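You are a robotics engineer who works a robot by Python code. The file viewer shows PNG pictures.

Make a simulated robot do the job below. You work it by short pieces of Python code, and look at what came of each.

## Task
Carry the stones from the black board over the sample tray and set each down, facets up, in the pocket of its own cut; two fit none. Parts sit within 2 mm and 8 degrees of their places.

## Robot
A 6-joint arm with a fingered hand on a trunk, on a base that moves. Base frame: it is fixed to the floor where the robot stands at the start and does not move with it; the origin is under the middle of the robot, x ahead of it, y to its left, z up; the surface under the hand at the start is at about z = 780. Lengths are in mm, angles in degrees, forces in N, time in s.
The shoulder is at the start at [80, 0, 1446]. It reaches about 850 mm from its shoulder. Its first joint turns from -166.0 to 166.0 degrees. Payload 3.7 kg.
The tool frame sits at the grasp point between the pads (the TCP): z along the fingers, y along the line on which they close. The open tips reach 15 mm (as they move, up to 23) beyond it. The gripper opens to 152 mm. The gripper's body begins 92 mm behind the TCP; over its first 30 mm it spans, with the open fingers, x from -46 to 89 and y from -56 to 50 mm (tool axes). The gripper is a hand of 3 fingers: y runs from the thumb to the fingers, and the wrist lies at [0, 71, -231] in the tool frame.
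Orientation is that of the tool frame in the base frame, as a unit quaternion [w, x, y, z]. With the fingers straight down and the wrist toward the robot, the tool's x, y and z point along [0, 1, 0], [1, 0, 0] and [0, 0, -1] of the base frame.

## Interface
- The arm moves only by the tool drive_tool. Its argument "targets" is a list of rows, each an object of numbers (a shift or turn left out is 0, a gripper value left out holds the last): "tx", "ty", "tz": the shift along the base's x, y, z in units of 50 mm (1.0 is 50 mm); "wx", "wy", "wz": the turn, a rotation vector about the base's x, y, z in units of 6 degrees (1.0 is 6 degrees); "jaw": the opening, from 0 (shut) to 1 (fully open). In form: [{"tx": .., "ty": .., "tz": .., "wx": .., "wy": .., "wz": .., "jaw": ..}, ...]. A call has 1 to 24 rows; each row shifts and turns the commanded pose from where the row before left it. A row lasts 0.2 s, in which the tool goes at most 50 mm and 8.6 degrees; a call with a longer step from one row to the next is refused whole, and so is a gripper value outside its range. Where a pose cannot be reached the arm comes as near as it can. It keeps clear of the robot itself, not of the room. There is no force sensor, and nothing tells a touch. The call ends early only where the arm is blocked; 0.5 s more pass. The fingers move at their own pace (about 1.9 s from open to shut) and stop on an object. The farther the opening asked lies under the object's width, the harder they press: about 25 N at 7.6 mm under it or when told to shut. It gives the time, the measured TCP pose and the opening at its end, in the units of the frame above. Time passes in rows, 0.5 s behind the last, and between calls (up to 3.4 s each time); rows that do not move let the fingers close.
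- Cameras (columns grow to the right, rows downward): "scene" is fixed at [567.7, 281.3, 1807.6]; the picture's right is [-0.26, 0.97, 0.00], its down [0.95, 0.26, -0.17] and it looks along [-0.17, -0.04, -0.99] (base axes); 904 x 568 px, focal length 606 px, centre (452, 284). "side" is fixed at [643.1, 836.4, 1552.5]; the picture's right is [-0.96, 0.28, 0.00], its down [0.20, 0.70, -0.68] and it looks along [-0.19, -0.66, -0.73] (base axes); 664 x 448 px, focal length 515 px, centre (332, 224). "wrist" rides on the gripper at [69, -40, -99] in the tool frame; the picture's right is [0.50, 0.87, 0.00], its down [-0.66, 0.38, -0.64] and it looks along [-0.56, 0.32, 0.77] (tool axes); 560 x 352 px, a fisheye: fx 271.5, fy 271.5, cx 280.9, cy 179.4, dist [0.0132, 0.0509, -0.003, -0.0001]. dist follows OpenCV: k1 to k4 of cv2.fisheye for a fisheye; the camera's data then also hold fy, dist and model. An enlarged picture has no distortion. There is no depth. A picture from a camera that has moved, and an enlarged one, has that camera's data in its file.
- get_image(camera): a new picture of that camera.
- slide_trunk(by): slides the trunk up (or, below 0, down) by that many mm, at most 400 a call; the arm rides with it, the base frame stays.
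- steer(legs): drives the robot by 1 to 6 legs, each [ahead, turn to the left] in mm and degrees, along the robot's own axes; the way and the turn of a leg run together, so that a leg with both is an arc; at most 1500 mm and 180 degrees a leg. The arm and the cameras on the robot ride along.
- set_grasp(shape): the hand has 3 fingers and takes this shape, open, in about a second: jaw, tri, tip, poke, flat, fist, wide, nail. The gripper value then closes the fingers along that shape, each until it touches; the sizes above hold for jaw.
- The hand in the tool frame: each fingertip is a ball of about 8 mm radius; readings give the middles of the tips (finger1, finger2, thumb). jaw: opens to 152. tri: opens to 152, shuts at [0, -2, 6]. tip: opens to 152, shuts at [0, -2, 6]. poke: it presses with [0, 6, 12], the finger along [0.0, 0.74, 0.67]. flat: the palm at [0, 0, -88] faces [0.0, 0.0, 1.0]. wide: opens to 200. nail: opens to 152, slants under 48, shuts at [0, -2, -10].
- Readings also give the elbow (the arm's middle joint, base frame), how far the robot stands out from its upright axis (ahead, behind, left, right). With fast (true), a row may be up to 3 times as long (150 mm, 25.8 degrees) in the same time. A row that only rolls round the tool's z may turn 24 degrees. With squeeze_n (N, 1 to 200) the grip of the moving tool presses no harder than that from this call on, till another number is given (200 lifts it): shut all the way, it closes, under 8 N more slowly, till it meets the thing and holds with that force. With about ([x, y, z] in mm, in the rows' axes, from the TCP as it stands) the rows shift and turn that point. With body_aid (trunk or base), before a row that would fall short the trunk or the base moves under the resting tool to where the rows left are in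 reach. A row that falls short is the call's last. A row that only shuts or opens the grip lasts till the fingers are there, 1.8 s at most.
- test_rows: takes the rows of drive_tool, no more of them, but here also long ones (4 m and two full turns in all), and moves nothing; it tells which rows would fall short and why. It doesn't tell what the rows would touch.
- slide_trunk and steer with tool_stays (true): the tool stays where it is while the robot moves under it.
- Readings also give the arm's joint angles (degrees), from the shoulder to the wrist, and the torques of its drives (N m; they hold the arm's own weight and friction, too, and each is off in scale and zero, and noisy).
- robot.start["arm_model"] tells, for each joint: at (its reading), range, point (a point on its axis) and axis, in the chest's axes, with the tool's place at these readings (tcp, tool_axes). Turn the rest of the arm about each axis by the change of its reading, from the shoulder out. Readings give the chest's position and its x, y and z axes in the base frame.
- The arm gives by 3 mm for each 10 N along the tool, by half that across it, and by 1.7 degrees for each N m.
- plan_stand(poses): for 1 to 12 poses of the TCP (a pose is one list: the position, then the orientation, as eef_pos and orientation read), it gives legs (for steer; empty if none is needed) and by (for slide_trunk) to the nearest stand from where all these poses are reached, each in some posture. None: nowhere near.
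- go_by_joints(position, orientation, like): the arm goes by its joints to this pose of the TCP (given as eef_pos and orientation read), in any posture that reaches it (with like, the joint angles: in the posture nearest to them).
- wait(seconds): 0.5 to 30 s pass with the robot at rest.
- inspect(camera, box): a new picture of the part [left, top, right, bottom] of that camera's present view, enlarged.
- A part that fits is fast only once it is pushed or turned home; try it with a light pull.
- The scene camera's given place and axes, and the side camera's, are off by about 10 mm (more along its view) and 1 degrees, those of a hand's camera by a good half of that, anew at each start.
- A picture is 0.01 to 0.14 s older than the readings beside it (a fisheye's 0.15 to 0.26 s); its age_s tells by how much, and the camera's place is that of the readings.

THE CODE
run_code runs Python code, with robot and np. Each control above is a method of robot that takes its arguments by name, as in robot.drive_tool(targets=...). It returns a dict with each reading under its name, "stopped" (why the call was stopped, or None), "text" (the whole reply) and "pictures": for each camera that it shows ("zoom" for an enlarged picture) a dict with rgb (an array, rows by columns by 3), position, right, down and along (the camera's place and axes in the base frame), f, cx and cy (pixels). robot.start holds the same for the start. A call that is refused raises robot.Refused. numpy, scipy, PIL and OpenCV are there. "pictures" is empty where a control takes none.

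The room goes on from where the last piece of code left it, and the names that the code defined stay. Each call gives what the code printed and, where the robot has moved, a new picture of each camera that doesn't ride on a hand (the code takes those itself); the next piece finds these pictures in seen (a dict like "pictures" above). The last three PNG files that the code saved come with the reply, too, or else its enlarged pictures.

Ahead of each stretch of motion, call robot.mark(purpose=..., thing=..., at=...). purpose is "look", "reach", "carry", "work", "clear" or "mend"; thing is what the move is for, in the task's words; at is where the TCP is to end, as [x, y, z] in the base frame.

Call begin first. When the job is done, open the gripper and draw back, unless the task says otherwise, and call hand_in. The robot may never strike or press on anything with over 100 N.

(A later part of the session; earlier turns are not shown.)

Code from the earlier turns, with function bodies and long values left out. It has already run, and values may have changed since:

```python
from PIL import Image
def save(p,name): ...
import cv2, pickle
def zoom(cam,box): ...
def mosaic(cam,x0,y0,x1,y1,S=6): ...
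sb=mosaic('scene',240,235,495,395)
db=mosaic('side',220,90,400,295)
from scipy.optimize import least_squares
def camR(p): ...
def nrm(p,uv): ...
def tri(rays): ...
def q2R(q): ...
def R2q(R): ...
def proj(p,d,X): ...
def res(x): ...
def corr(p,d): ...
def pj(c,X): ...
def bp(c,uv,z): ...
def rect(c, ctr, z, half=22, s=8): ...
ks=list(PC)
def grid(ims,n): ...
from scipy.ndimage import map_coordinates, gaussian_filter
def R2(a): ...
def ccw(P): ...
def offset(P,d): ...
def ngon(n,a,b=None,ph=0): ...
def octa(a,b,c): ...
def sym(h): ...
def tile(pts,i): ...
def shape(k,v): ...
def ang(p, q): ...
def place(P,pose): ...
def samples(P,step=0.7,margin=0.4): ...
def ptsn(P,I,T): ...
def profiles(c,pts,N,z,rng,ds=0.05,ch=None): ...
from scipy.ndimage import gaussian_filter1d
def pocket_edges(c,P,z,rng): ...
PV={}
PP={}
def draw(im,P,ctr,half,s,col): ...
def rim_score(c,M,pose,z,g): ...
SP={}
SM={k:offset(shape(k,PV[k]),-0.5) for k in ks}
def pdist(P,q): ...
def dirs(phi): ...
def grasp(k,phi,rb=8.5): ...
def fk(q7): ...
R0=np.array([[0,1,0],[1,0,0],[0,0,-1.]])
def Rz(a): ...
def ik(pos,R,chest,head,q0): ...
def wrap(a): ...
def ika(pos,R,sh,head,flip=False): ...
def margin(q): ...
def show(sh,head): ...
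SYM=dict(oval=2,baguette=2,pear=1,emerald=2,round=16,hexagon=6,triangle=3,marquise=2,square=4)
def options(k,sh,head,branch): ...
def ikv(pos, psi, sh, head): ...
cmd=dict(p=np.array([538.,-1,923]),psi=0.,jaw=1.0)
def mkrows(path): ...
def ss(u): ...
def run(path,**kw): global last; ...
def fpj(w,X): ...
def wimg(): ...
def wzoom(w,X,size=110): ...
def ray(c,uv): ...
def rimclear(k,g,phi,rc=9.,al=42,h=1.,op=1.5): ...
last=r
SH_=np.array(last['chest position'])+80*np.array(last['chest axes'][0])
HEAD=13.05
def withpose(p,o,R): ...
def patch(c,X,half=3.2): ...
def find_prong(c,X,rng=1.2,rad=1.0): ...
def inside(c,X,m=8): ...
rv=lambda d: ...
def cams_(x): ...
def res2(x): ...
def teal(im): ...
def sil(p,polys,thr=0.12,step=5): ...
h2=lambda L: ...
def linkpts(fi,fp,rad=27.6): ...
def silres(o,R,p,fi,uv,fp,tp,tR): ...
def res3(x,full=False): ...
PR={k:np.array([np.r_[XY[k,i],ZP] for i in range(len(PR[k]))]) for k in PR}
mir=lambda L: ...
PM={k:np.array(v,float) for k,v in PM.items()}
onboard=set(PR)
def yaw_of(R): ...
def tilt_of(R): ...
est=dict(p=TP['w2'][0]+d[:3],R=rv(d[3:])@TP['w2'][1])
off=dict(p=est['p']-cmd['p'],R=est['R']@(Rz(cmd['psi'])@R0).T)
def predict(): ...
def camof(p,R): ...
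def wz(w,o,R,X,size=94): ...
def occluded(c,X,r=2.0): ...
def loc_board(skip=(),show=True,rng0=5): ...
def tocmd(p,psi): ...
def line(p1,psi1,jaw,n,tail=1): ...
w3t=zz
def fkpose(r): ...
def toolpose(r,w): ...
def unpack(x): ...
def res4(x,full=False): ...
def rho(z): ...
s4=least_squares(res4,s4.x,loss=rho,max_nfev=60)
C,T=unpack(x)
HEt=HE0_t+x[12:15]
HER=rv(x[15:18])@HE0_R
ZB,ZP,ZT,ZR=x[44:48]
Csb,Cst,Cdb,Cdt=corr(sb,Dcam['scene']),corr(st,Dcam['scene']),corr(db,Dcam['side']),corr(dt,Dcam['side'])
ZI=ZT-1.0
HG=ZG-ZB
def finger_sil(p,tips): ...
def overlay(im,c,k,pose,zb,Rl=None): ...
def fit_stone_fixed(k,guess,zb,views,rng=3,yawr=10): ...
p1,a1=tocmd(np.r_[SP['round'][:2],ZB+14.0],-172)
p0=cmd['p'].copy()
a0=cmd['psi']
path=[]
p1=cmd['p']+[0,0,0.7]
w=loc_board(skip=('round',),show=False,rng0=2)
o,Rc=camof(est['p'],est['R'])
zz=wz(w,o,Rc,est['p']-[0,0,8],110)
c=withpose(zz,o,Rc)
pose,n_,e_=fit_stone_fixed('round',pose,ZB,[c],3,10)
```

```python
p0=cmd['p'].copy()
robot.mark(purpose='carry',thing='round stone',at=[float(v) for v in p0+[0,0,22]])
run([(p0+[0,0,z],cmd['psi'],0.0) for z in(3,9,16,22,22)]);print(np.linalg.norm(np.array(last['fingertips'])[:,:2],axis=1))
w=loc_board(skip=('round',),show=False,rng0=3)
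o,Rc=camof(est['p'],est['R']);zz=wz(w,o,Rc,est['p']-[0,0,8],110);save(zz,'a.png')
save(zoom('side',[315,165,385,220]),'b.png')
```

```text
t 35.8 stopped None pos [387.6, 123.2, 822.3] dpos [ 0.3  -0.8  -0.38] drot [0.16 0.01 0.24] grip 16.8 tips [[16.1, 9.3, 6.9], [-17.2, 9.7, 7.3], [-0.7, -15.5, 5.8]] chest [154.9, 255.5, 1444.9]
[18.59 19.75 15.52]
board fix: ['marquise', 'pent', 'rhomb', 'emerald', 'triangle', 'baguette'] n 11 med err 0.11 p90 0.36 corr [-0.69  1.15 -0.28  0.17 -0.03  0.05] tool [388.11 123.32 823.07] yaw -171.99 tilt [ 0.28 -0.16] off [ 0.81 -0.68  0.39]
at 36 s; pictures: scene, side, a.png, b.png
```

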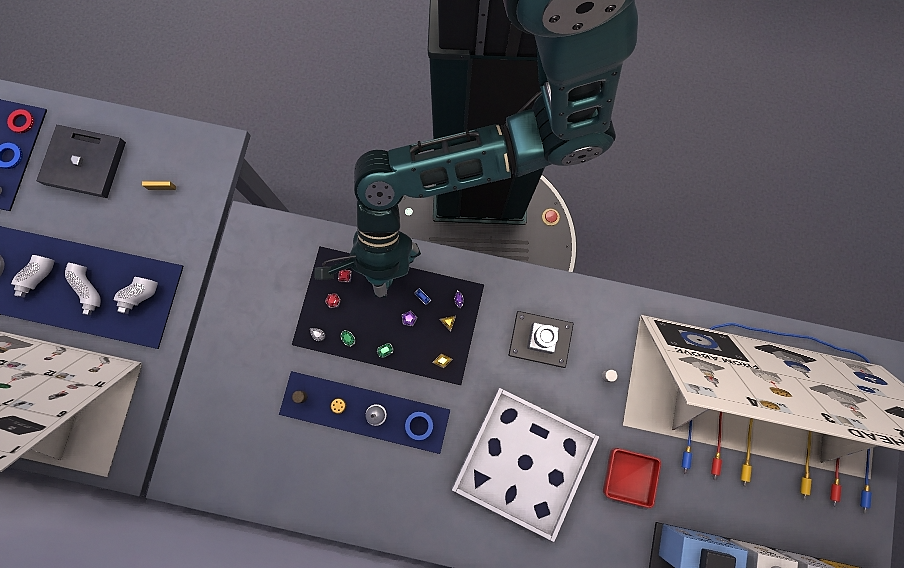

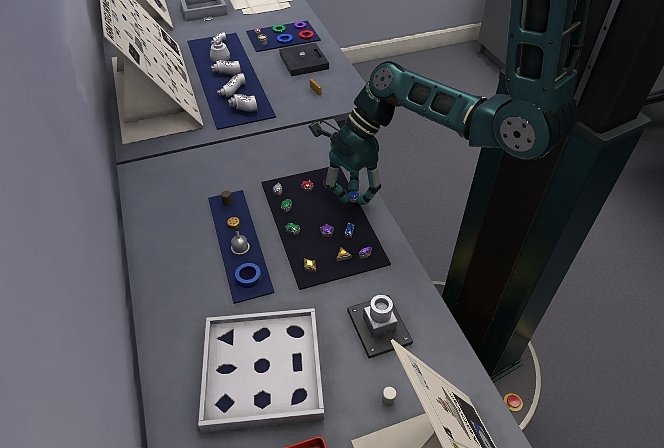

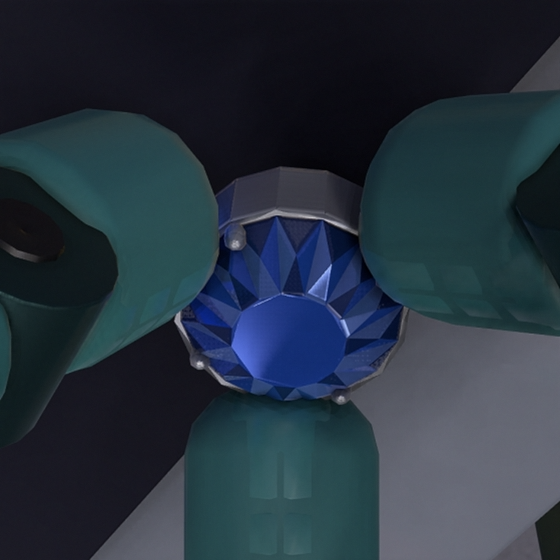

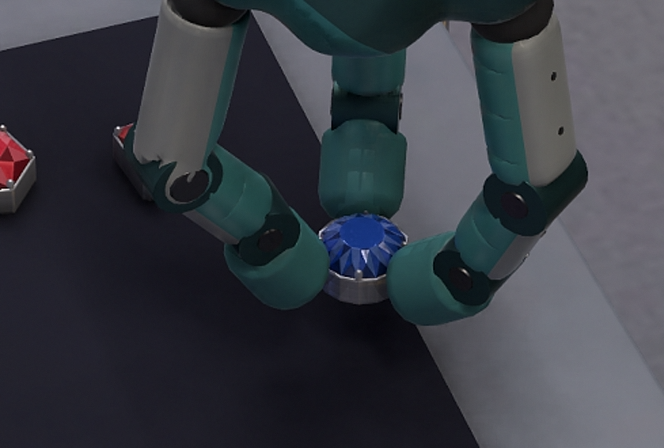

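```python
def hcam(z): return withpose(z,R0@HEt,R0@HER)
def hzoom(size=110):
    w=wimg();o=w['position'];Rc=camR(w);X=o+Rc@(HER.T@(np.array([0,0,8.])-HEt));return wzoom(w,X,size)
ih,n_,e_=fit_stone_fixed('round',np.r_[R2(172.04)@[-1.65,0.53],149.37],-15.5,[hcam(zz)],2,6);print(ih,n_,e_)
onboard.discard('round')
def carry_path(p1,a1,jaw,ztop,n=None,tail=1,jaw0=None):
    p0,a0=cmd['p'].copy(),cmd['psi'];D=np.linalg.norm((p1-p0)[:2])
    n=n or int(np.ceil(max(D*1.5/44,abs(a1-a0)*1.5/8.2,5)));path=[]
    for i in range(1,n+1):
        u=i/n;s=ss(u);z=p0[2]+(ztop-p0[2])*(1-(1-min(1,u/0.35))**2)+(p1[2]-ztop)*ss((u-0.7)/0.3)
        path.append((np.r_[(p0+s*(p1-p0))[:2],z],a0+s*(a1-a0),jaw))
    return path+[path[-1]]*tail
def margins(path): return [round(margin(ika(p,Rz(a)@R0,SH_,HEAD))) for p,a,j in path]
def place_target(k,ih,near):
    per=360/SYM[k];psi=PP[k][2]-ih[2];psi=psi+per*np.round((near-psi)/per);return PP[k][:2]-R2(psi)@ih[:2],psi
SYM['round']=16
xy,psi=place_target('round',ih,-135);p1,a1=tocmd(np.r_[xy,ZT+15.5+18],psi);path=carry_path(p1,a1,0.0,848);print(p1,a1,margins(path))
t=robot.test_rows(targets=mkrows(path))['text'].split('\n')[0];print(t)
if 'every row' in t:
    robot.mark(purpose='carry',thing='round stone',at=[float(v) for v in p1]);run(path)
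    w=wimg();Image.fromarray(cv2.resize(w['rgb'],None,fx=2,fy=2,interpolation=cv2.INTER_CUBIC)).save('a.png');zz=hzoom(150);save(zz,'b.png')
```

```text
[  1.63  -0.47 148.68] 2 0.17206257096468835
[637.77 428.38 830.44] -137.4741912471132 [41, 38, 37, 36, 37, 37, 31, 26, 24, 23, 23, 25, 26, 26, 26]
every row is in reach
t 39.3 stopped None pos [637.8, 427.8, 829.6] dpos [ 0.03 -0.58 -0.84] drot [-0.09 -0.21  0.29] grip 17.5 tips [[16.0, 9.6, 5.0], [-15.9, 9.4, 6.3], [-0.7, -15.5, 5.8]] chest [154.8, 255.4, 1444.9]
at 39 s; pictures: scene, side, a.png, b.png
```

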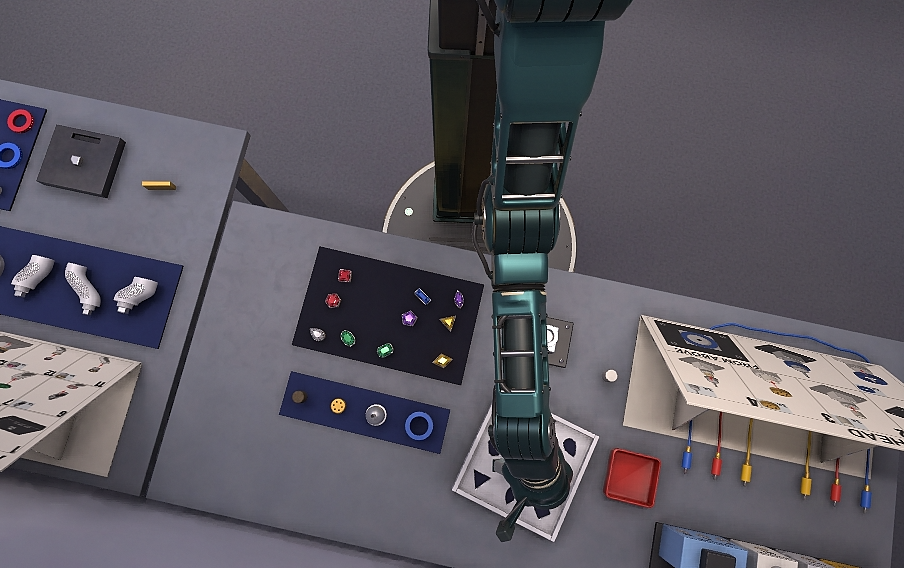

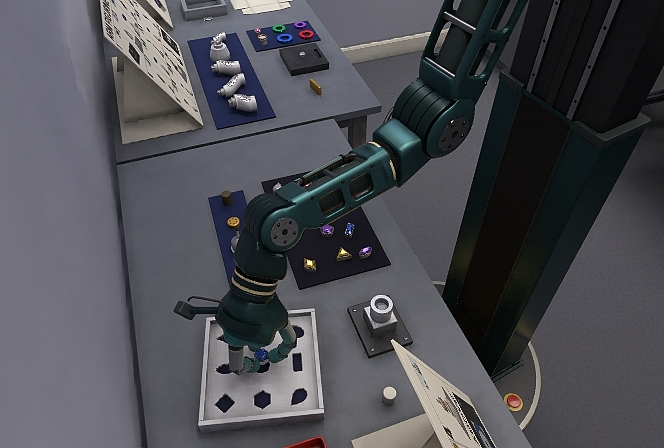

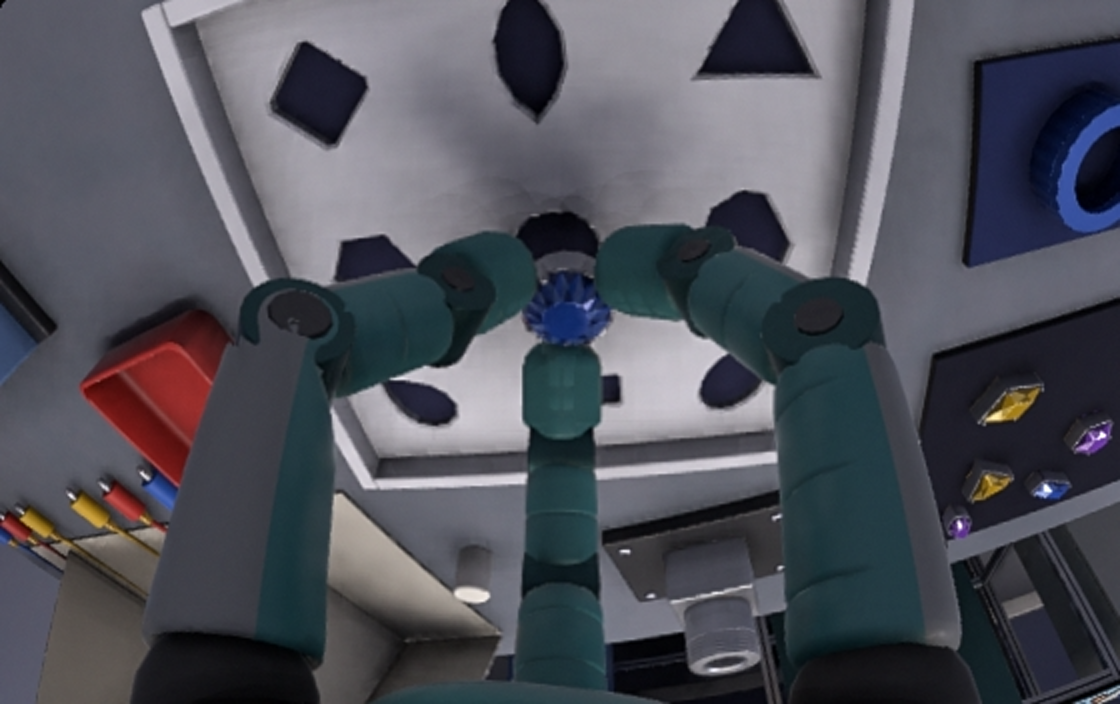

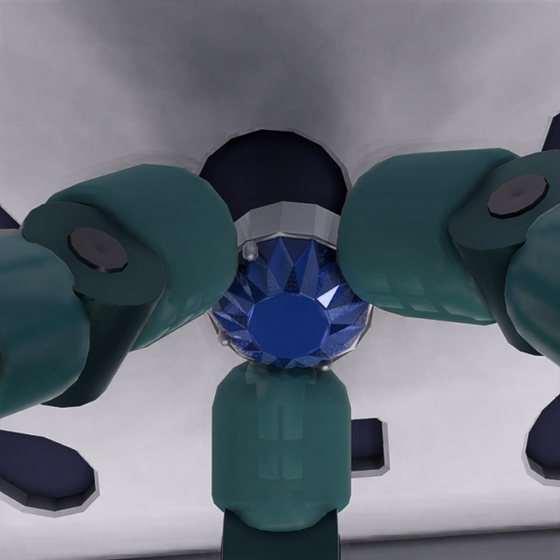

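```python
filled={}
def tealmask(im):
    f=cv2.GaussianBlur(im.astype(np.float32),(0,0),1.0);m=((f[...,1]-f[...,0])/(f[...,1]+f[...,0]+12)>0.10)&(f[...,2]<1.3*f[...,1]+3)
    return cv2.dilate(m.astype(np.uint8),np.ones((13,13),np.uint8))
def loc_tray(rng0=7,show=True,held=True,useonly=None):
    w=wimg();p,R=predict();o,Rc=camof(p,R);Z={}
    for k in ks:
        if k in filled: continue
        z=wz(w,o,Rc,np.r_[PP[k][:2],ZT],105)
        if z is not None and z['f']>400: Z[k]=z
    G={k:np.log(Z[k]['rgb'].astype(float).mean(2)+15) for k in Z};M={k:tealmask(Z[k]['rgb']) for k in Z};S={}
    for k in Z:
        P=place(shape(k,PV[k]),PP[k]);I,T=samples(P,1.0,0.6);pts,N=ptsn(P,I,T)
        top=np.sum(N*(o[:2]-pts),1)/(o[2]-ZT)>1.05
        S[k]=(np.c_[pts+N*0.95*top[:,None],np.where(top,ZT,ZI)],np.c_[N,np.zeros(len(N))])
    def samp(k,c,X,A): uv=pj(c,X);return map_coordinates(A,[uv[...,1],uv[...,0]],order=1,mode='constant',cval=np.nan)
    best=None
    for dx in np.arange(-rng0,rng0+.1,.5):
        for dy in np.arange(-rng0,rng0+.1,.5):
            s=0
            for k in Z:
                c=withpose(Z[k],o+[dx,dy,0],Rc);X,N=S[k];s+=np.nansum(np.clip(samp(k,c,X+N*.8,G[k])-samp(k,c,X-N*.8,G[k]),0,1))
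            if best is None or s>best[0]: best=(s,dx,dy)
    xx=np.r_[best[1],best[2],0,0,0,0]
    for rng in(2.0,1.2,0.7,0.5):
        o,Rc=camof(p+xx[:3],rv(xx[3:])@R);XS=[];NS=[];DS=[];KS=[]
        s=np.arange(-rng-.5,rng+.5,0.04)
        for k in Z:
            c=withpose(Z[k],o,Rc);X,N=S[k];L=X[:,None]+N[:,None]*s[None,:,None]
            g=samp(k,c,L,G[k]);ok=~np.isnan(g).any(1)&(np.nan_to_num(samp(k,c,L,M[k].astype(float))).max(1)<0.01)
            g=np.exp(np.nan_to_num(g));d=gaussian_filter1d(g,3,axis=1,order=1);d[:,np.abs(s)>rng]=0;j=d.argmax(1);ii=np.arange(len(j))
            lo=g[ii,np.clip(j-10,0,len(s)-1)];hi=g[ii,np.clip(j+10,0,len(s)-1)];ok&=(hi/lo>1.3)&(lo<115)
            if held:
                Hh=np.array([(o+(L[:,len(s)//2]-o)*((p[2]+xx[2]+zz_-o[2])/(X[:,2:]-o[2])))[:,:2]-(p+xx[:3])[:2] for zz_ in(-15,-5)]);ok&=np.linalg.norm(Hh,axis=2).min(0)>17
            XS.append(X[ok]);NS.append(N[ok]);DS.append((L[ii,j][ok]-o)@Rc);KS+=[k]*ok.sum()
        XS,NS,DS=map(np.vstack,(XS,NS,DS));KS=np.array(KS)
        def f(xx):
            o,Rc=camof(p+xx[:3],rv(xx[3:])@R);D=DS@Rc.T;Q=o+D*((XS[:,2]-o[2])/D[:,2])[:,None]
            return np.r_[np.sum((Q-XS)*NS,1)/0.2,xx/[5,5,3,.4,.4,1]]
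        so=least_squares(f,xx,loss='cauchy');xx=so.x
    est['p']=p+xx[:3];est['R']=rv(xx[3:])@R;off['p']=est['p']-cmd['p'];off['R']=est['R']@(Rz(cmd['psi'])@R0).T
    e=so.fun[:-6]*0.2
    print('tray fix:',{k:(int((KS==k).sum()),round(float(np.median(np.abs(e[KS==k]))),2)) for k in Z if (KS==k).any()},'corr',xx,'tool',est['p'],'yaw %.2f'%yaw_of(est['R']),'tilt',tilt_of(est['R']),'off',off['p'])
    if show:
        o,Rc=camof(est['p'],est['R']);ims=[]
        for k in Z:
            im=Z[k]['rgb'].copy();c=withpose(Z[k],o,Rc)
            for u in pj(c,XS[KS==k]): cv2.circle(im,(int(round(u[0])),int(round(u[1]))),2,(255,0,0),-1)
            ims.append(cv2.resize(im,(400,400),interpolation=cv2.INTER_AREA))
        Image.fromarray(grid(ims,3)).save('tr.png')
    return w
w=loc_tray()
zz=hzoom(94);ih,n_,e_=fit_stone_fixed('round',ih,-15.5,[hcam(zz)],2,6);print(ih,n_,e_)
Image.fromarray(overlay(zz['rgb'].copy(),hcam(zz),'round',ih,-15.5)).save('a.png')
```

```text
tray fix: {'oval': (35, 0.08), 'baguette': (19, 0.08), 'pear': (53, 0.08), 'emerald': (41, 0.04), 'round': (17, 0.04), 'hexagon': (37, 0.04), 'triangle': (78, 0.12), 'marquise': (55, 0.08), 'square': (68, 0.1)} corr [-2.14 -2.3  -1.34 -0.27 -0.03  0.09] tool [636.44 425.4  829.49] yaw -136.99 tilt [ 0.01 -0.19] off [-1.33 -2.98 -0.95]
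[  2.03  -0.56 152.04] 2 0.9100919220868375
at 39 s; pictures: tr.png, a.png
```

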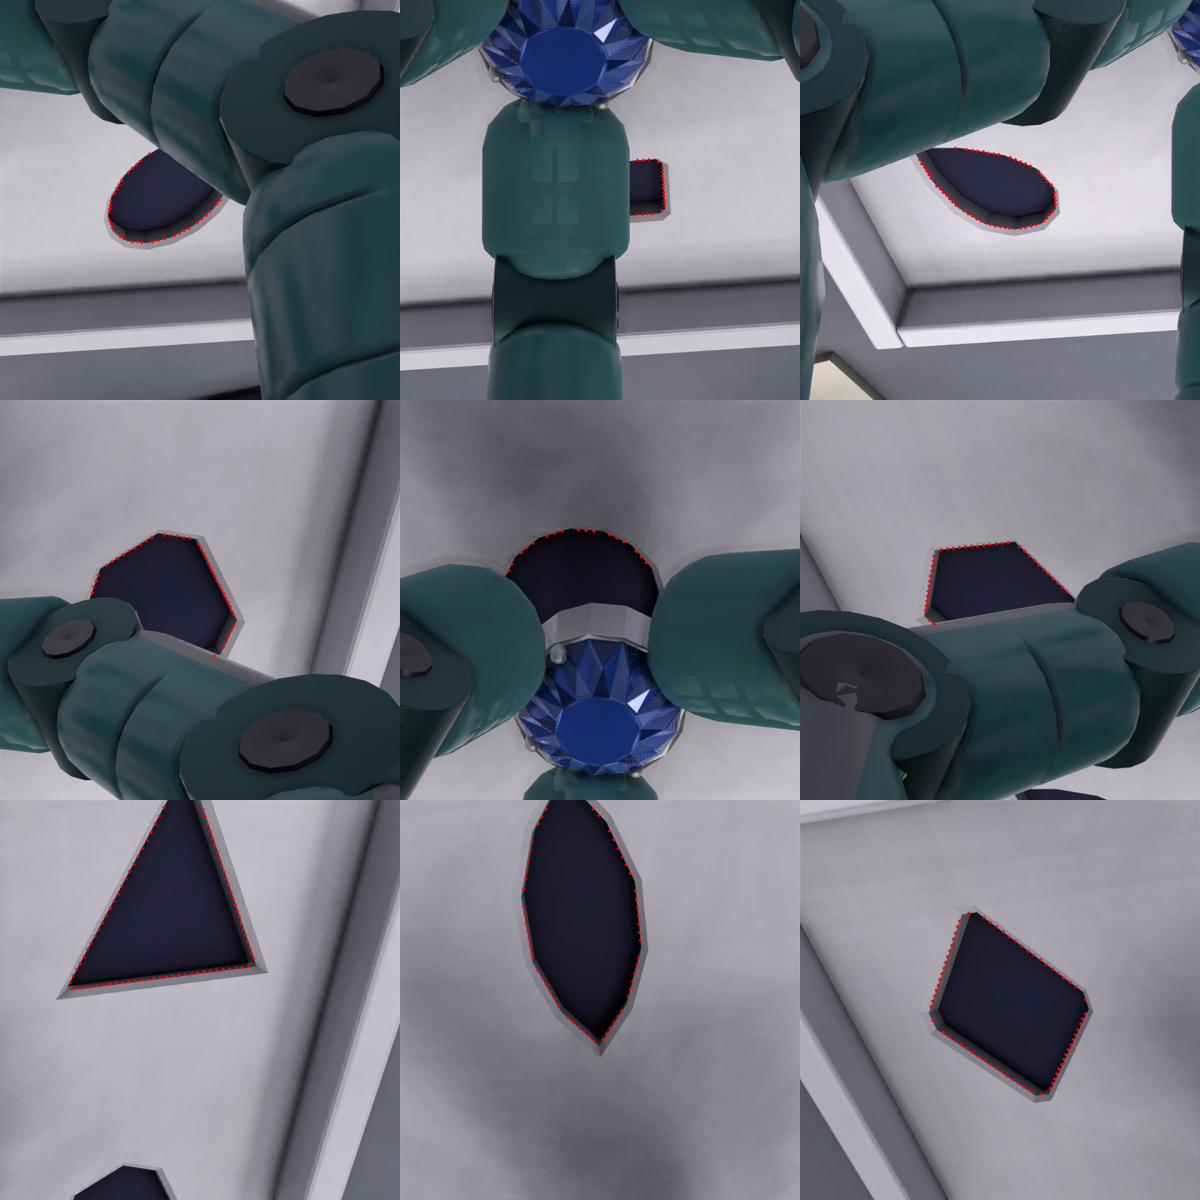

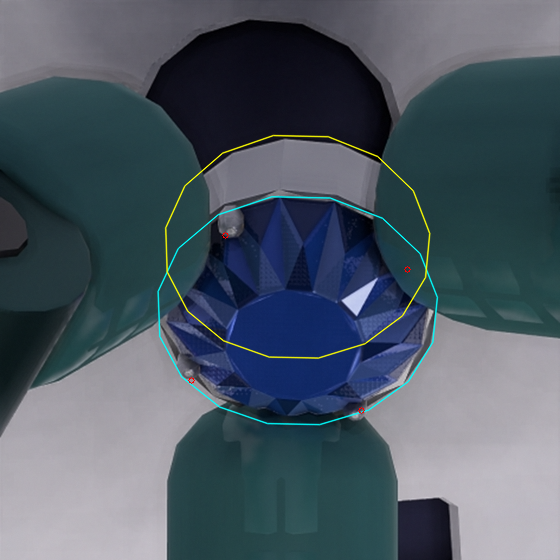

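```python
def gradimg(im,s=1.2):
    f=cv2.GaussianBlur(np.sqrt(im.astype(np.float32)+8),(0,0),s);return cv2.Sobel(f,cv2.CV_32F,1,0)/8,cv2.Sobel(f,cv2.CV_32F,0,1)/8
def edge_strength(Gr,uv,nv):
    uv=uv.astype(np.float32).reshape(1,-1,2);gx=cv2.remap(Gr[0],uv[...,0],uv[...,1],cv2.INTER_LINEAR)[0];gy=cv2.remap(Gr[1],uv[...,0],uv[...,1],cv2.INTER_LINEAR)[0]
    nv=nv.reshape(-1,2);return np.linalg.norm(gx*nv[:,:1]+gy*nv[:,1:],axis=1)
def ring(c,P,z,pose,zb):
    I,T=samples(P,0.5,0.25);pts,N=ptsn(place(P,pose),I,T);X=np.c_[pts,np.full(len(pts),zb+z)];E=np.c_[-N[:,1],N[:,0],0*N[:,0]]
    u=pj(c,X);t=pj(c,X+E*.1)-u;t/=np.linalg.norm(t,axis=1)[:,None];return u,np.c_[t[:,1],-t[:,0]],X,N
Gs,Gd=gradimg(sb['rgb'],0.7),gradimg(db['rgb'],0.7)
SP0=dict(SP);SP0['round']=np.array([399.43,119.55,-17.13]);TB={}
for k in ks:
    best=[]
    for sc in np.arange(0.38,0.62,0.005):
        for ht in np.arange(13,17,0.1):
            s=0
            for c,Gr in((Csb,Gs),(Cdb,Gd)):
                u,nv,_,_=ring(c,SM[k]*sc,ht,SP0[k],ZB);s+=np.sqrt(edge_strength(Gr,u,nv)).mean()
            best.append((s,sc,ht))
    TB[k]=max(best);print(k,np.array(TB[k]))
c3=withpose(w3t,*camof(*T['w3'])) if isinstance(T,dict) else withpose(w3t,*camof(*unpack(s4.x)[1]['w3']))
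Gr=gradimg(w3t['rgb'],0.8)
for nm,P,zs in(('wall',SM['round'],np.arange(-1,12,.25)),):
    out=[]
    for z in zs:
        u,nv,X,N=ring(c3,P,z,SP0['round'],ZB);v=c3['o'][:2]-X[:,:2];m=np.sum(v*N,1)/np.linalg.norm(v,axis=1)>0.8
        out.append('%.2f:%d'%(z,map_coordinates(w3t['rgb'].mean(2),[u[m,1],u[m,0]],order=1).mean()))
    print(' '.join(out))
im=cv2.resize(w3t['rgb'][170:400,170:400],None,fx=4,fy=4,interpolation=cv2.INTER_CUBIC)
for P,z,col in((SM['round'],HG,(0,255,255)),(SM['round'],1.8,(255,255,0)),(SM['round']*TB['round'][1],TB['round'][2],(255,0,255))):
    u=(pj(c3,np.c_[place(P,SP0['round']),np.full(len(P),ZB+z)])-170+.5)*4-.5;cv2.polylines(im,[np.round(u*16).astype(np.int32)],True,col,1,cv2.LINE_AA,4)
Image.fromarray(im).save('a.png')
```

```text
oval [ 2.24  0.48 14.5 ]
baguette [ 3.09  0.47 14.8 ]
pear [ 2.29  0.48 14.8 ]
emerald [ 3.09  0.47 14.6 ]
round [ 2.37  0.49 14.8 ]
hexagon [ 2.59  0.47 15.1 ]
triangle [ 3.22  0.46 14.3 ]
marquise [ 2.73  0.48 14.3 ]
square [ 2.56  0.48 15.  ]
-1.00:9 -0.75:8 -0.50:7 -0.25:7 0.00:6 0.25:5 0.50:5 0.75:4 1.00:3 1.25:2 1.50:5 1.75:16 2.00:25 2.25:27 2.50:28 2.75:30 3.00:31 3.25:32 3.50:33 3.75:34 4.00:35 4.25:36 4.50:36 4.75:36 5.00:37 5.25:37 5.50:37 5.75:36 6.00:36 6.25:37 6.50:37 6.75:37 7.00:37 7.25:37 7.50:37 7.75:38 8.00:38 8.25:39 8.50:38 8.75:38 9.00:39 9.25:42 9.50:49 9.75:59 10.00:73 10.25:93 10.50:122 10.75:142 11.00:111 11.25:56 11.50:32 11.75:33
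at 39 s; pictures: a.png
```

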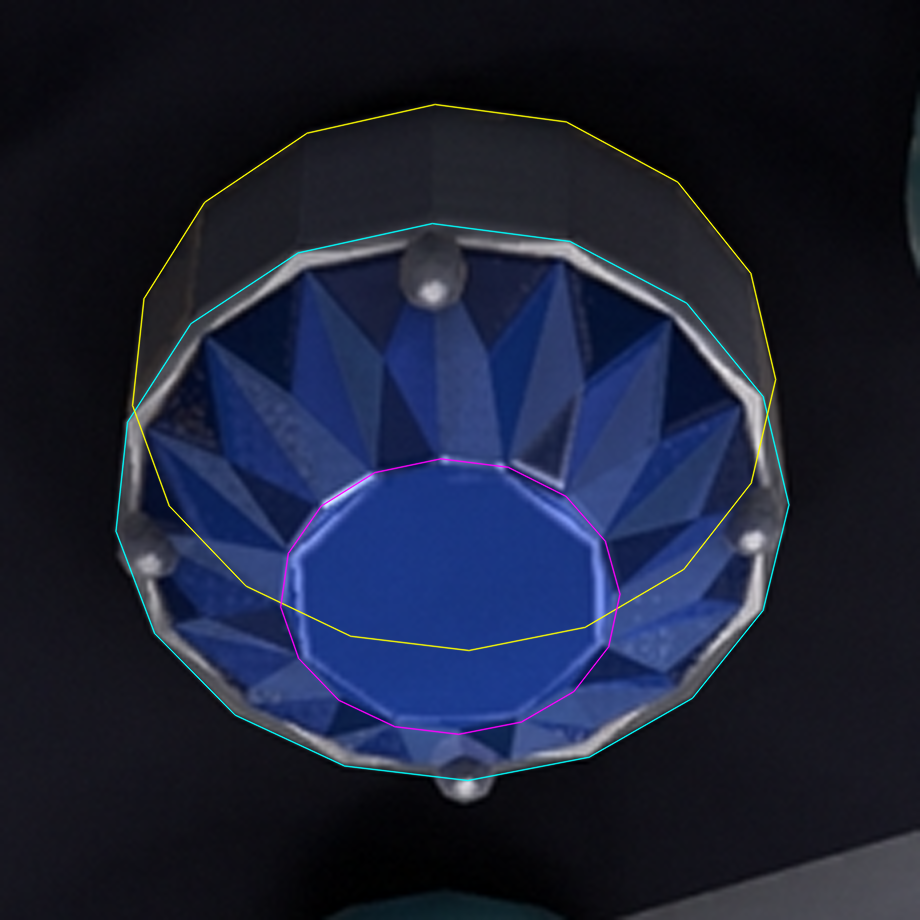

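```python
HT=14.7;HW=1.8
def gauge(P,q):
    E=np.roll(P,-1,0)-P;N=np.c_[E[:,1],-E[:,0]]/np.linalg.norm(E,axis=1)[:,None];d=np.sum(N*P,1);return (q@N.T/d).max(-1)
def template(k,c,pose,zb):
    im=c['rgb'];gx,gy=gradimg(im,1.2);Jxx,Jyy,Jxy=(gx*gx).sum(2),(gy*gy).sum(2),(gx*gy).sum(2)
    th=0.5*np.arctan2(2*Jxy,Jxx-Jyy);mag=np.sqrt(0.5*(Jxx+Jyy+np.hypot(Jxx-Jyy,2*Jxy)))
    Y,X=np.mgrid[:im.shape[0],:im.shape[1]].astype(np.float32);nx,ny=np.cos(th).astype(np.float32),np.sin(th).astype(np.float32)
    ok=(mag>=cv2.remap(mag,X+nx,Y+ny,1))&(mag>cv2.remap(mag,X-nx,Y-ny,1))&(mag>0.13)&(tealmask(im)==0 if k not in('oval','emerald') else fingermask(im)==0)
    uv=np.c_[X[ok],Y[ok]].astype(float);nv=np.c_[nx[ok],ny[ok]];mg=mag[ok];M=offset(SM[k],0.25)
    def lift(uv):
        zs=np.arange(HT,HW-0.3,-0.05);out=np.full((len(uv),3),np.nan)
        for z in zs:
            q=(bp(c,uv,zb+z)[:,:2]-pose[:2])@R2(pose[2]);g=gauge(SM[k],q);h=np.interp(g,[0.47,0.93],[HT,HG+.1])
            hit=np.isnan(out[:,0])&(z<=h+1e-6)&(gauge(M,q)<=1);out[hit]=np.c_[q[hit],np.full(hit.sum(),z)]
        return out
    A=lift(uv);m=~np.isnan(A[:,0]);A,uv,nv,mg=A[m],uv[m],nv[m],mg[m]
    t=np.c_[-nv[:,1],nv[:,0]];B=np.c_[(bp(c,uv+t,0)*0+c['o']+(bp(c,uv+t,0)-c['o'])*((zb+A[:,2]-c['o'][2])/(0-c['o'][2]))[:,None])[:,:2]-pose[:2],A[:,2]];B[:,:2]=B[:,:2]@R2(pose[2])
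    idx=np.arange(len(A))[::2];return dict(A=A[idx],B=B[idx],mg=mg[idx])
def fingermask(im):
    f=cv2.GaussianBlur(im.astype(np.float32),(0,0),1.0);m=((f[...,1]-f[...,0])/(f[...,1]+f[...,0]+12)>0.10)&(f[...,2]<1.3*f[...,1]+3)&(f[...,2]>0.8*f[...,1])
    m=cv2.morphologyEx(m.astype(np.uint8),cv2.MORPH_OPEN,np.ones((9,9),np.uint8));n,lab,stt,_=cv2.connectedComponentsWithStats(m)
    m=np.isin(lab,[i for i in range(1,n) if stt[i,4]>5000]);return cv2.dilate(m.astype(np.uint8),np.ones((13,13),np.uint8))
def xf(v,A):
    # v: x,y,yaw,zb,tiltx,tilty ; tilt about the girdle's middle
    return (A-[0,0,9])@(rv([v[4],v[5],0])@Rz(v[2])).T+[v[0],v[1],v[3]+9]
def track(k,tp,c,v0,rxy=3,ryaw=8,sz=0.5,stilt=4,name='ih.png'):
    im=c['rgb'];Gr=gradimg(im,1.2);Gc=gradimg(im,2.2);fm=fingermask(im);v0=np.array(v0,float);A,B=tp['A'],tp['B']
    def pr(v,sl=slice(None)):
        u=pj(c,xf(v,A[sl]));t=pj(c,xf(v,B[sl]))-u;t/=np.linalg.norm(t,axis=1)[:,None]+1e-9;ui=np.clip(np.round(u).astype(int),0,im.shape[0]-1)
        return u,np.c_[t[:,1],-t[:,0]],fm[ui[:,1],ui[:,0]]==0
    sl=slice(None,None,max(1,len(A)//400))
    def score(v,G=Gc,sl=sl):
        u,n,ok=pr(v,sl);e=edge_strength(G,u,n)-0.7*edge_strength(G,u,np.c_[-n[:,1],n[:,0]]);return np.sum(np.tanh(e/0.3)*ok)/(ok.sum()+0.15*len(ok))
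    cand=[v0+[dx,dy,da,0,0,0] for dx in np.arange(-rxy,rxy+.01,.3) for dy in np.arange(-rxy,rxy+.01,.3) for da in np.arange(-ryaw,ryaw+.1,2)]
    sc=np.array([score(v) for v in cand]);res_=[]
    for i in np.argsort(-sc)[:3]:
        v=cand[i]
        for rg in(6,5,4,3,3,2.5):
            u,n,ok=pr(v);s=np.arange(-rg,rg+.01,.5);E=np.array([edge_strength(Gr,u+n*a,n) for a in s]).T*np.exp(-(s/rg)**2/2);j=E.argmax(1);ok&=(E.max(1)>0.1)&(j>0)&(j<len(s)-1)
            q=(u+n*s[j][:,None])[ok];n=n[ok];Ao=A[ok]
            so=least_squares(lambda v:np.r_[np.sum((pj(c,xf(v,Ao))-q)*n,1)/np.sqrt(len(q)/80)/0.8,(v[3]-v0[3])/sz,v[4:]/stilt],v,loss='soft_l1',f_scale=0.4);v=so.x
        res_.append((score(v,Gr,slice(None)),v,ok.sum()))
    s,v,n=max(res_,key=lambda r:r[0]);u,_,ok=pr(v);S=1.7;vis=cv2.resize(im,None,fx=S,fy=S,interpolation=cv2.INTER_CUBIC)
    vis=(255*(vis/255.)**0.75).astype(np.uint8)
    for p in u[ok]: vis[int(np.clip((p[1]+.5)*S,0,vis.shape[0]-1)),int(np.clip((p[0]+.5)*S,0,vis.shape[1]-1))]=(0,255,0) if k not in('oval','emerald') else (255,0,255)
    for z,col in((HG,(0,255,255)),(HW,(255,255,0))):
        uv=(pj(c,xf(v,np.c_[SM[k],np.full(len(SM[k]),z)]))+.5)*S-.5;cv2.polylines(vis,[np.round(uv*16).astype(np.int32)],True,col,1,cv2.LINE_AA,4)
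    Image.fromarray(vis).save(name);print('track',k,v,'score %.2f'%s,'n',n,'of',len(A),[round(r[0],2) for r in res_]);return v
tp=template('round',c3,SP0['round'],ZB)
v=track('round',tp,hcam(zz),[1.63,-0.47,148.7,-15.5,0,0],2,6)
```

```text
track round [  1.52   0.06 148.79 -15.09   1.03  -2.69] score 0.52 n 1072 of 1767 [np.float64(0.52), np.float64(0.52), np.float64(0.52)]
at 39 s; pictures: ih.png
```

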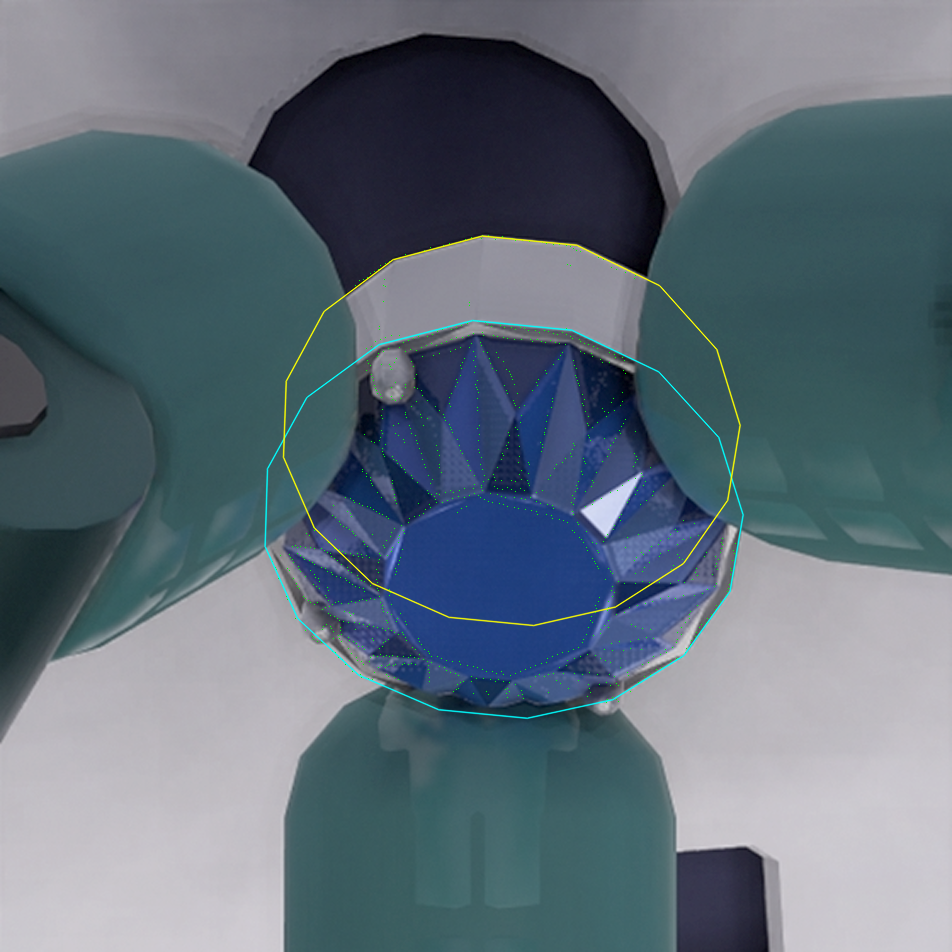

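```python
def aim(k,v,near):
    b=xf(v,np.array([[0,0,3.]]))[0];return place_target(k,np.r_[b[:2],v[2]],near)
def misfit(k,v):
    H=est['R']@R0.T;b=est['p']+H@xf(v,np.array([[0,0,3.]]))[0];b0=est['p']+H@xf(v,np.array([[0,0,0.]]))[0];per=360/SYM[k]
    da=(yaw_of(est['R'])+v[2]-PP[k][2]+per/2)%per-per/2;print('misfit',b[:2]-PP[k][:2],'yaw %.2f'%da,'stone bottom over tray %.2f'%(b0[2]-ZT),'tool over tray %.2f'%(est['p'][2]-ZT));return b[:2]-PP[k][:2],da
def descend(p1,a1,jaw,n=4,tail=1):
    p0,a0=cmd['p'].copy(),cmd['psi'];path=[]
    for i in range(1,n+1):
        u=i/n;s=ss(u*1.7);path.append((np.r_[(p0+s*(p1-p0))[:2],p0[2]+ss(u)*(p1-p0)[2]],a0+s*(a1-a0),jaw))
    return path+[path[-1]]*tail
xy,psi=aim('round',v,-137);p1,a1=tocmd(np.r_[xy,ZT+15.3],psi)
robot.mark(purpose='carry',thing='round stone',at=[float(q) for q in p1])
run(descend(p1,a1,0.0));w=loc_tray(2,show=False);zz=hzoom(94);v=track('round',tp,hcam(zz),v,0.6,2);misfit('round',v)
save(zoom('side',[225,335,300,390]),'b.png')
```

```text
t 40.8 stopped None pos [638.8, 431.2, 813.5] dpos [-0.8  -0.06 -0.08] drot [ 0.06 -0.15  0.5 ] grip 16.8 tips [[16.0, 9.6, 5.0], [-15.9, 9.4, 6.3], [-0.7, -15.5, 5.8]] chest [155.0, 255.6, 1444.9]
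tray fix: {'oval': (38, 0.08), 'baguette': (30, 0.04), 'pear': (62, 0.08), 'emerald': (30, 0.08), 'hexagon': (16, 0.04), 'triangle': (85, 0.08), 'marquise': (62, 0.08), 'square': (68, 0.06)} corr [ 1.15 -0.55  0.71  0.1  -0.03  0.14] tool [639.43 427.73 813.33] yaw -137.05 tilt [ 0.11 -0.21] off [-0.17 -3.53 -0.24]
track round [  1.69   0.1  149.56 -15.23   2.32  -2.6 ] score 0.51 n 1081 of 1767 [np.float64(0.51), np.float64(0.51), np.float64(0.51)]
misfit [ 1.21 -0.76] yaw 0.91 stone bottom over tray 0.78 tool over tray 16.01
at 41 s; pictures: scene, side, ih.png, b.png
```

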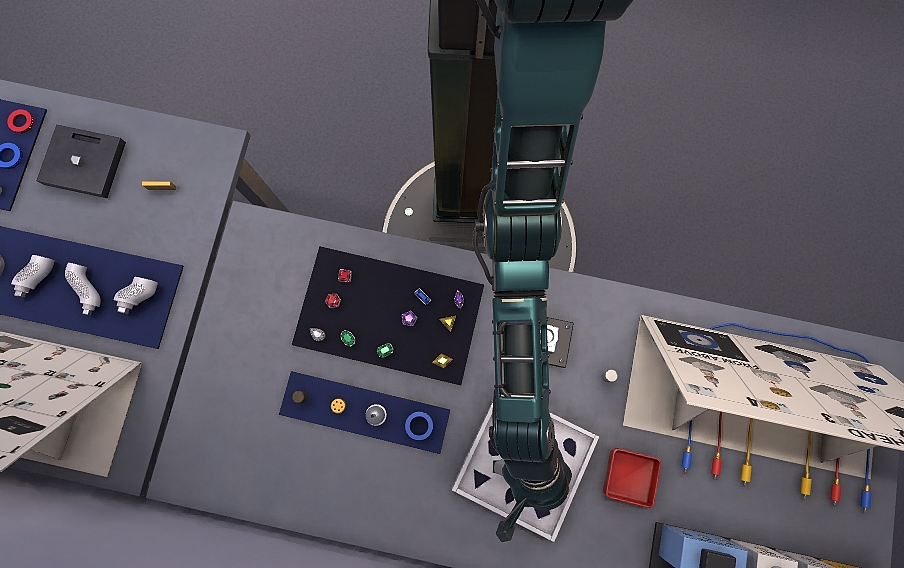

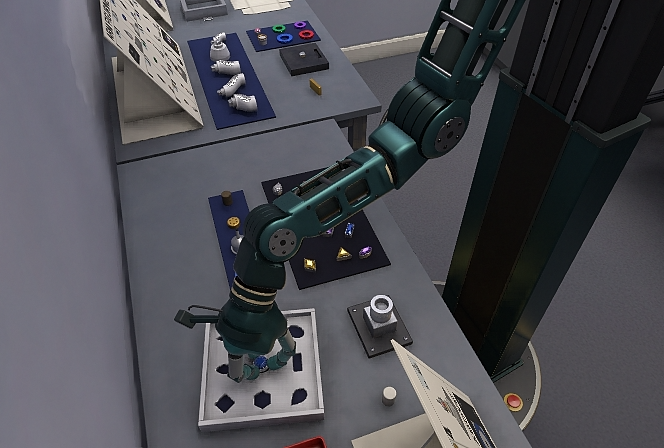

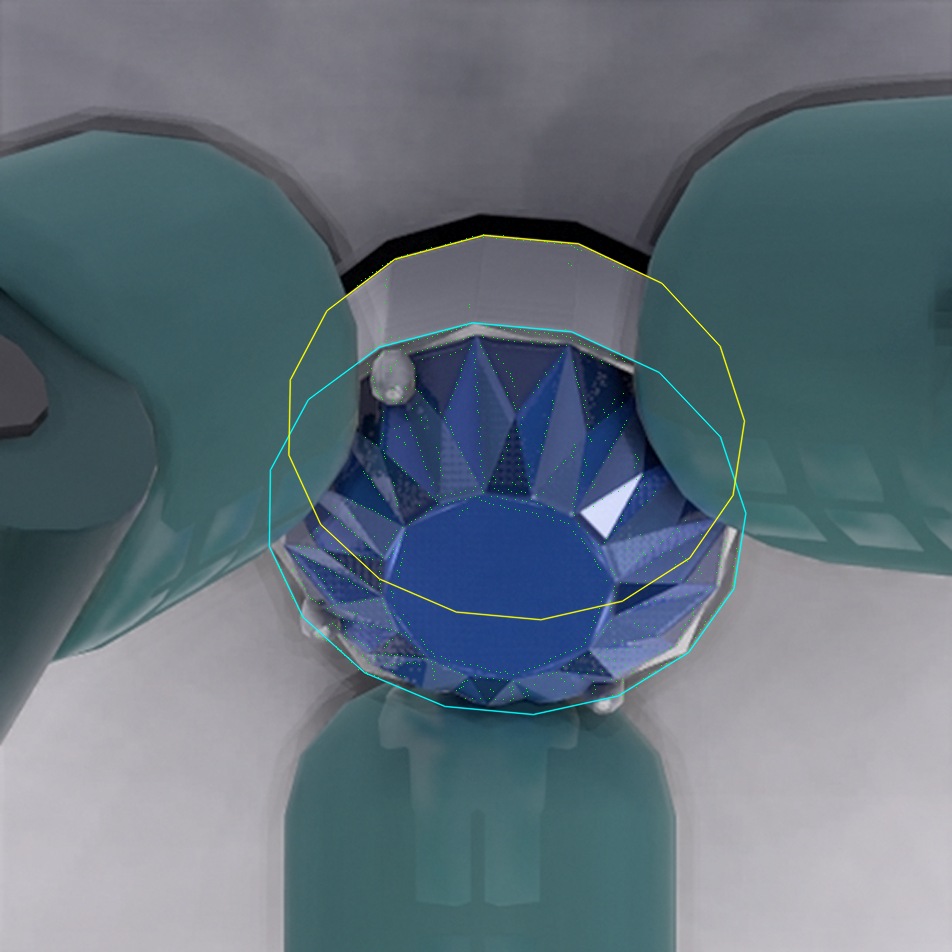

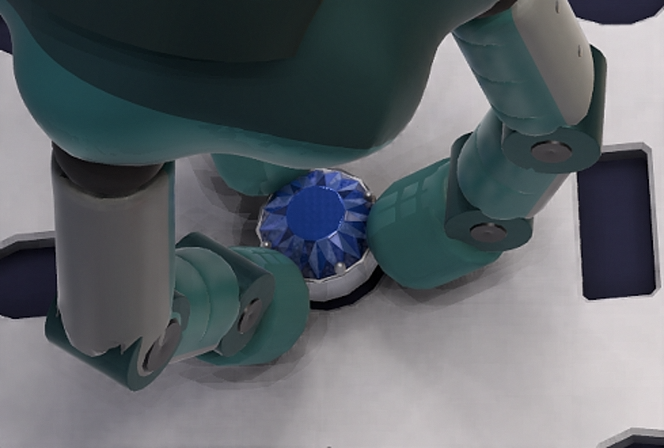

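```python
def nudge(k,v,ztool):
    d,da=misfit(k,v);p1=cmd['p']+np.r_[-d,ZT+ztool-est['p'][2]];a1=cmd['psi']-(da if abs(da)>0.7 else 0)
    run([(p1,a1,0.0),(p1,a1,0.0)])
nudge('round',v,15.0);w=loc_tray(2,show=False);zz=hzoom(94);v=track('round',tp,hcam(zz),v,0.6,2);misfit('round',v)
save(zoom('side',[225,335,300,390]),'b.png')
```

```text
misfit [ 1.21 -0.76] yaw 0.91 stone bottom over tray 0.78 tool over tray 16.01
t 41.7 stopped None pos [638.8, 432.1, 812.6] dpos [0.41 0.08 0.03] drot [ 0.06 -0.15  0.07] grip 16.8 tips [[16.0, 9.6, 5.0], [-15.9, 9.4, 6.3], [-0.7, -15.5, 5.8]] chest [155.0, 255.5, 1444.9]
tray fix: {'oval': (32, 0.08), 'baguette': (34, 0.04), 'pear': (62, 0.08), 'emerald': (31, 0.08), 'hexagon': (14, 0.04), 'triangle': (78, 0.11), 'marquise': (59, 0.08), 'square': (68, 0.06)} corr [-0.31  0.39 -0.33 -0.02 -0.04 -0.39] tool [637.91 428.88 811.99] yaw -138.35 tilt [ 0.09 -0.26] off [-0.49 -3.14 -0.57]
track round [  1.71   0.15 149.35 -15.36   1.3   -2.37] score 0.53 n 1075 of 1767 [np.float64(0.53), np.float64(0.53), np.float64(0.52)]
misfit [-0.38  0.46] yaw -0.60 stone bottom over tray -0.69 tool over tray 14.67
at 42 s; pictures: scene, side, ih.png, b.png
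```

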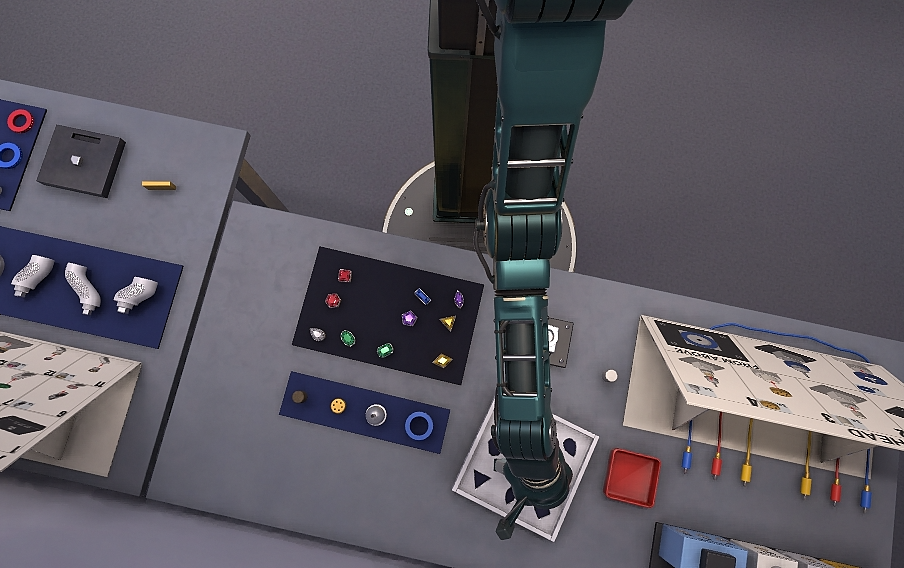

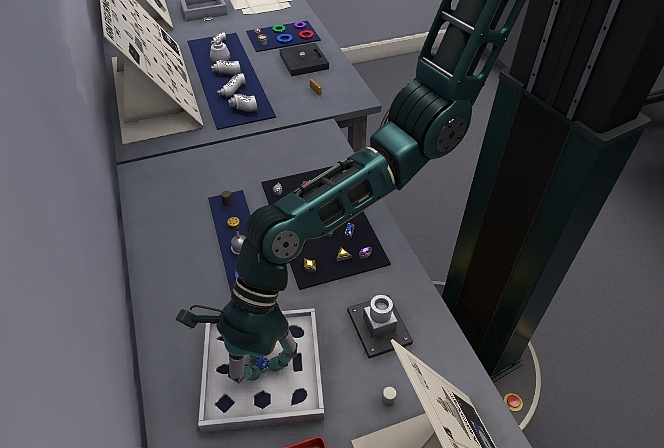

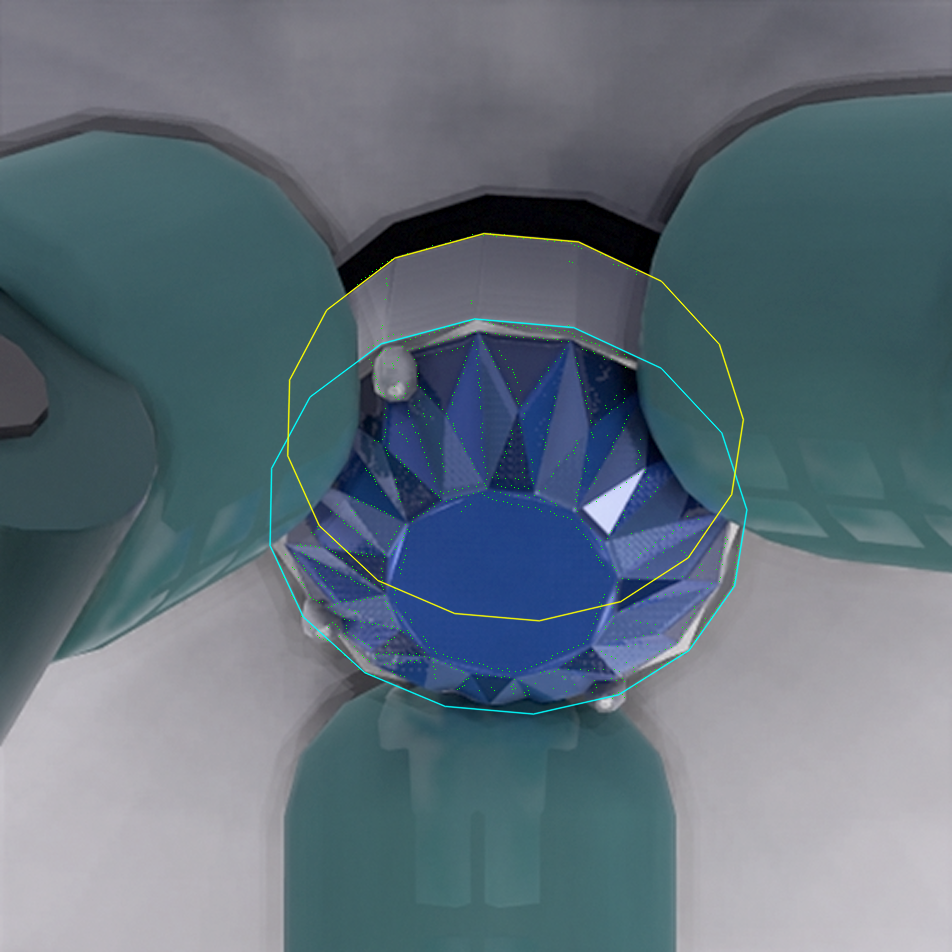

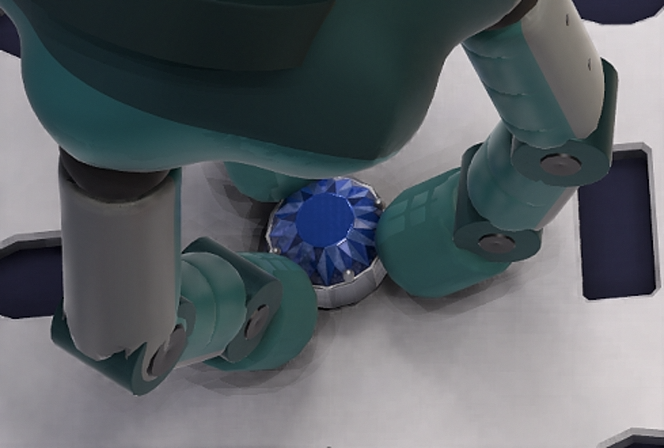

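```python
def seated(k,tp,rxy=1.5,ryaw=6,psi_st=None):
    o,Rc=camof(est['p'],est['R']);w=wimg();z=wz(w,o,Rc,np.r_[PP[k][:2],ZT+5],94);c=withpose(z,o,Rc)
    a=psi_st if psi_st is not None else PP[k][2]
    v=track(k,tp,c,[PP[k][0],PP[k][1],a,ZT-4.4,0,0],rxy,ryaw,sz=3,stilt=6);per=360/SYM[k]
    print('seat',k,'dxy',v[:2]-PP[k][:2],'dyaw %.1f'%((v[2]-PP[k][2]+per/2)%per-per/2),'bottom %.2f'%(v[3]-ZT),'tilt',v[4:]);return v
robot.mark(purpose='clear',thing='round stone',at=[float(q) for q in cmd['p']])
a_st=yaw_of(est['R'])+v[2]
p1=cmd['p'].copy();run([(p1,cmd['psi'],0.2),(p1+[0,0,1],cmd['psi'],0.2)])
filled['round']=1;w=loc_tray(2,show=False);vs=seated('round',tp,psi_st=a_st)
save(zoom('side',[225,335,300,390]),'b.png')
```

```text
t 43.3 stopped None pos [638.7, 431.7, 813.0] dpos [ 0.31 -0.32 -0.57] drot [ 0.06 -0.15  0.07] grip 30.2 tips [[20.8, 11.8, 6.1], [-22.7, 12.8, 6.1], [-0.3, -23.6, 6.5]] chest [155.0, 255.6, 1444.9]
tray fix: {'oval': (54, 0.07), 'baguette': (32, 0.04), 'pear': (62, 0.08), 'emerald': (20, 0.06), 'triangle': (78, 0.12), 'marquise': (57, 0.08), 'square': (68, 0.08)} corr [-0.23  0.02 -0.87  0.04  0.08  0.01] tool [637.68 428.9  812.12] yaw -138.33 tilt [ 0.14 -0.18] off [-0.71 -3.12 -1.44]
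track round [636.82 427.02   9.15 791.64   0.14   0.19] score 0.61 n 1596 of 1767 [np.float64(0.61), np.float64(0.61), np.float64(0.61)]
seat round dxy [-0.25  0.09] dyaw -2.4 bottom -5.69 tilt [0.14 0.19]
at 43 s; pictures: scene, side, ih.png, b.png
```

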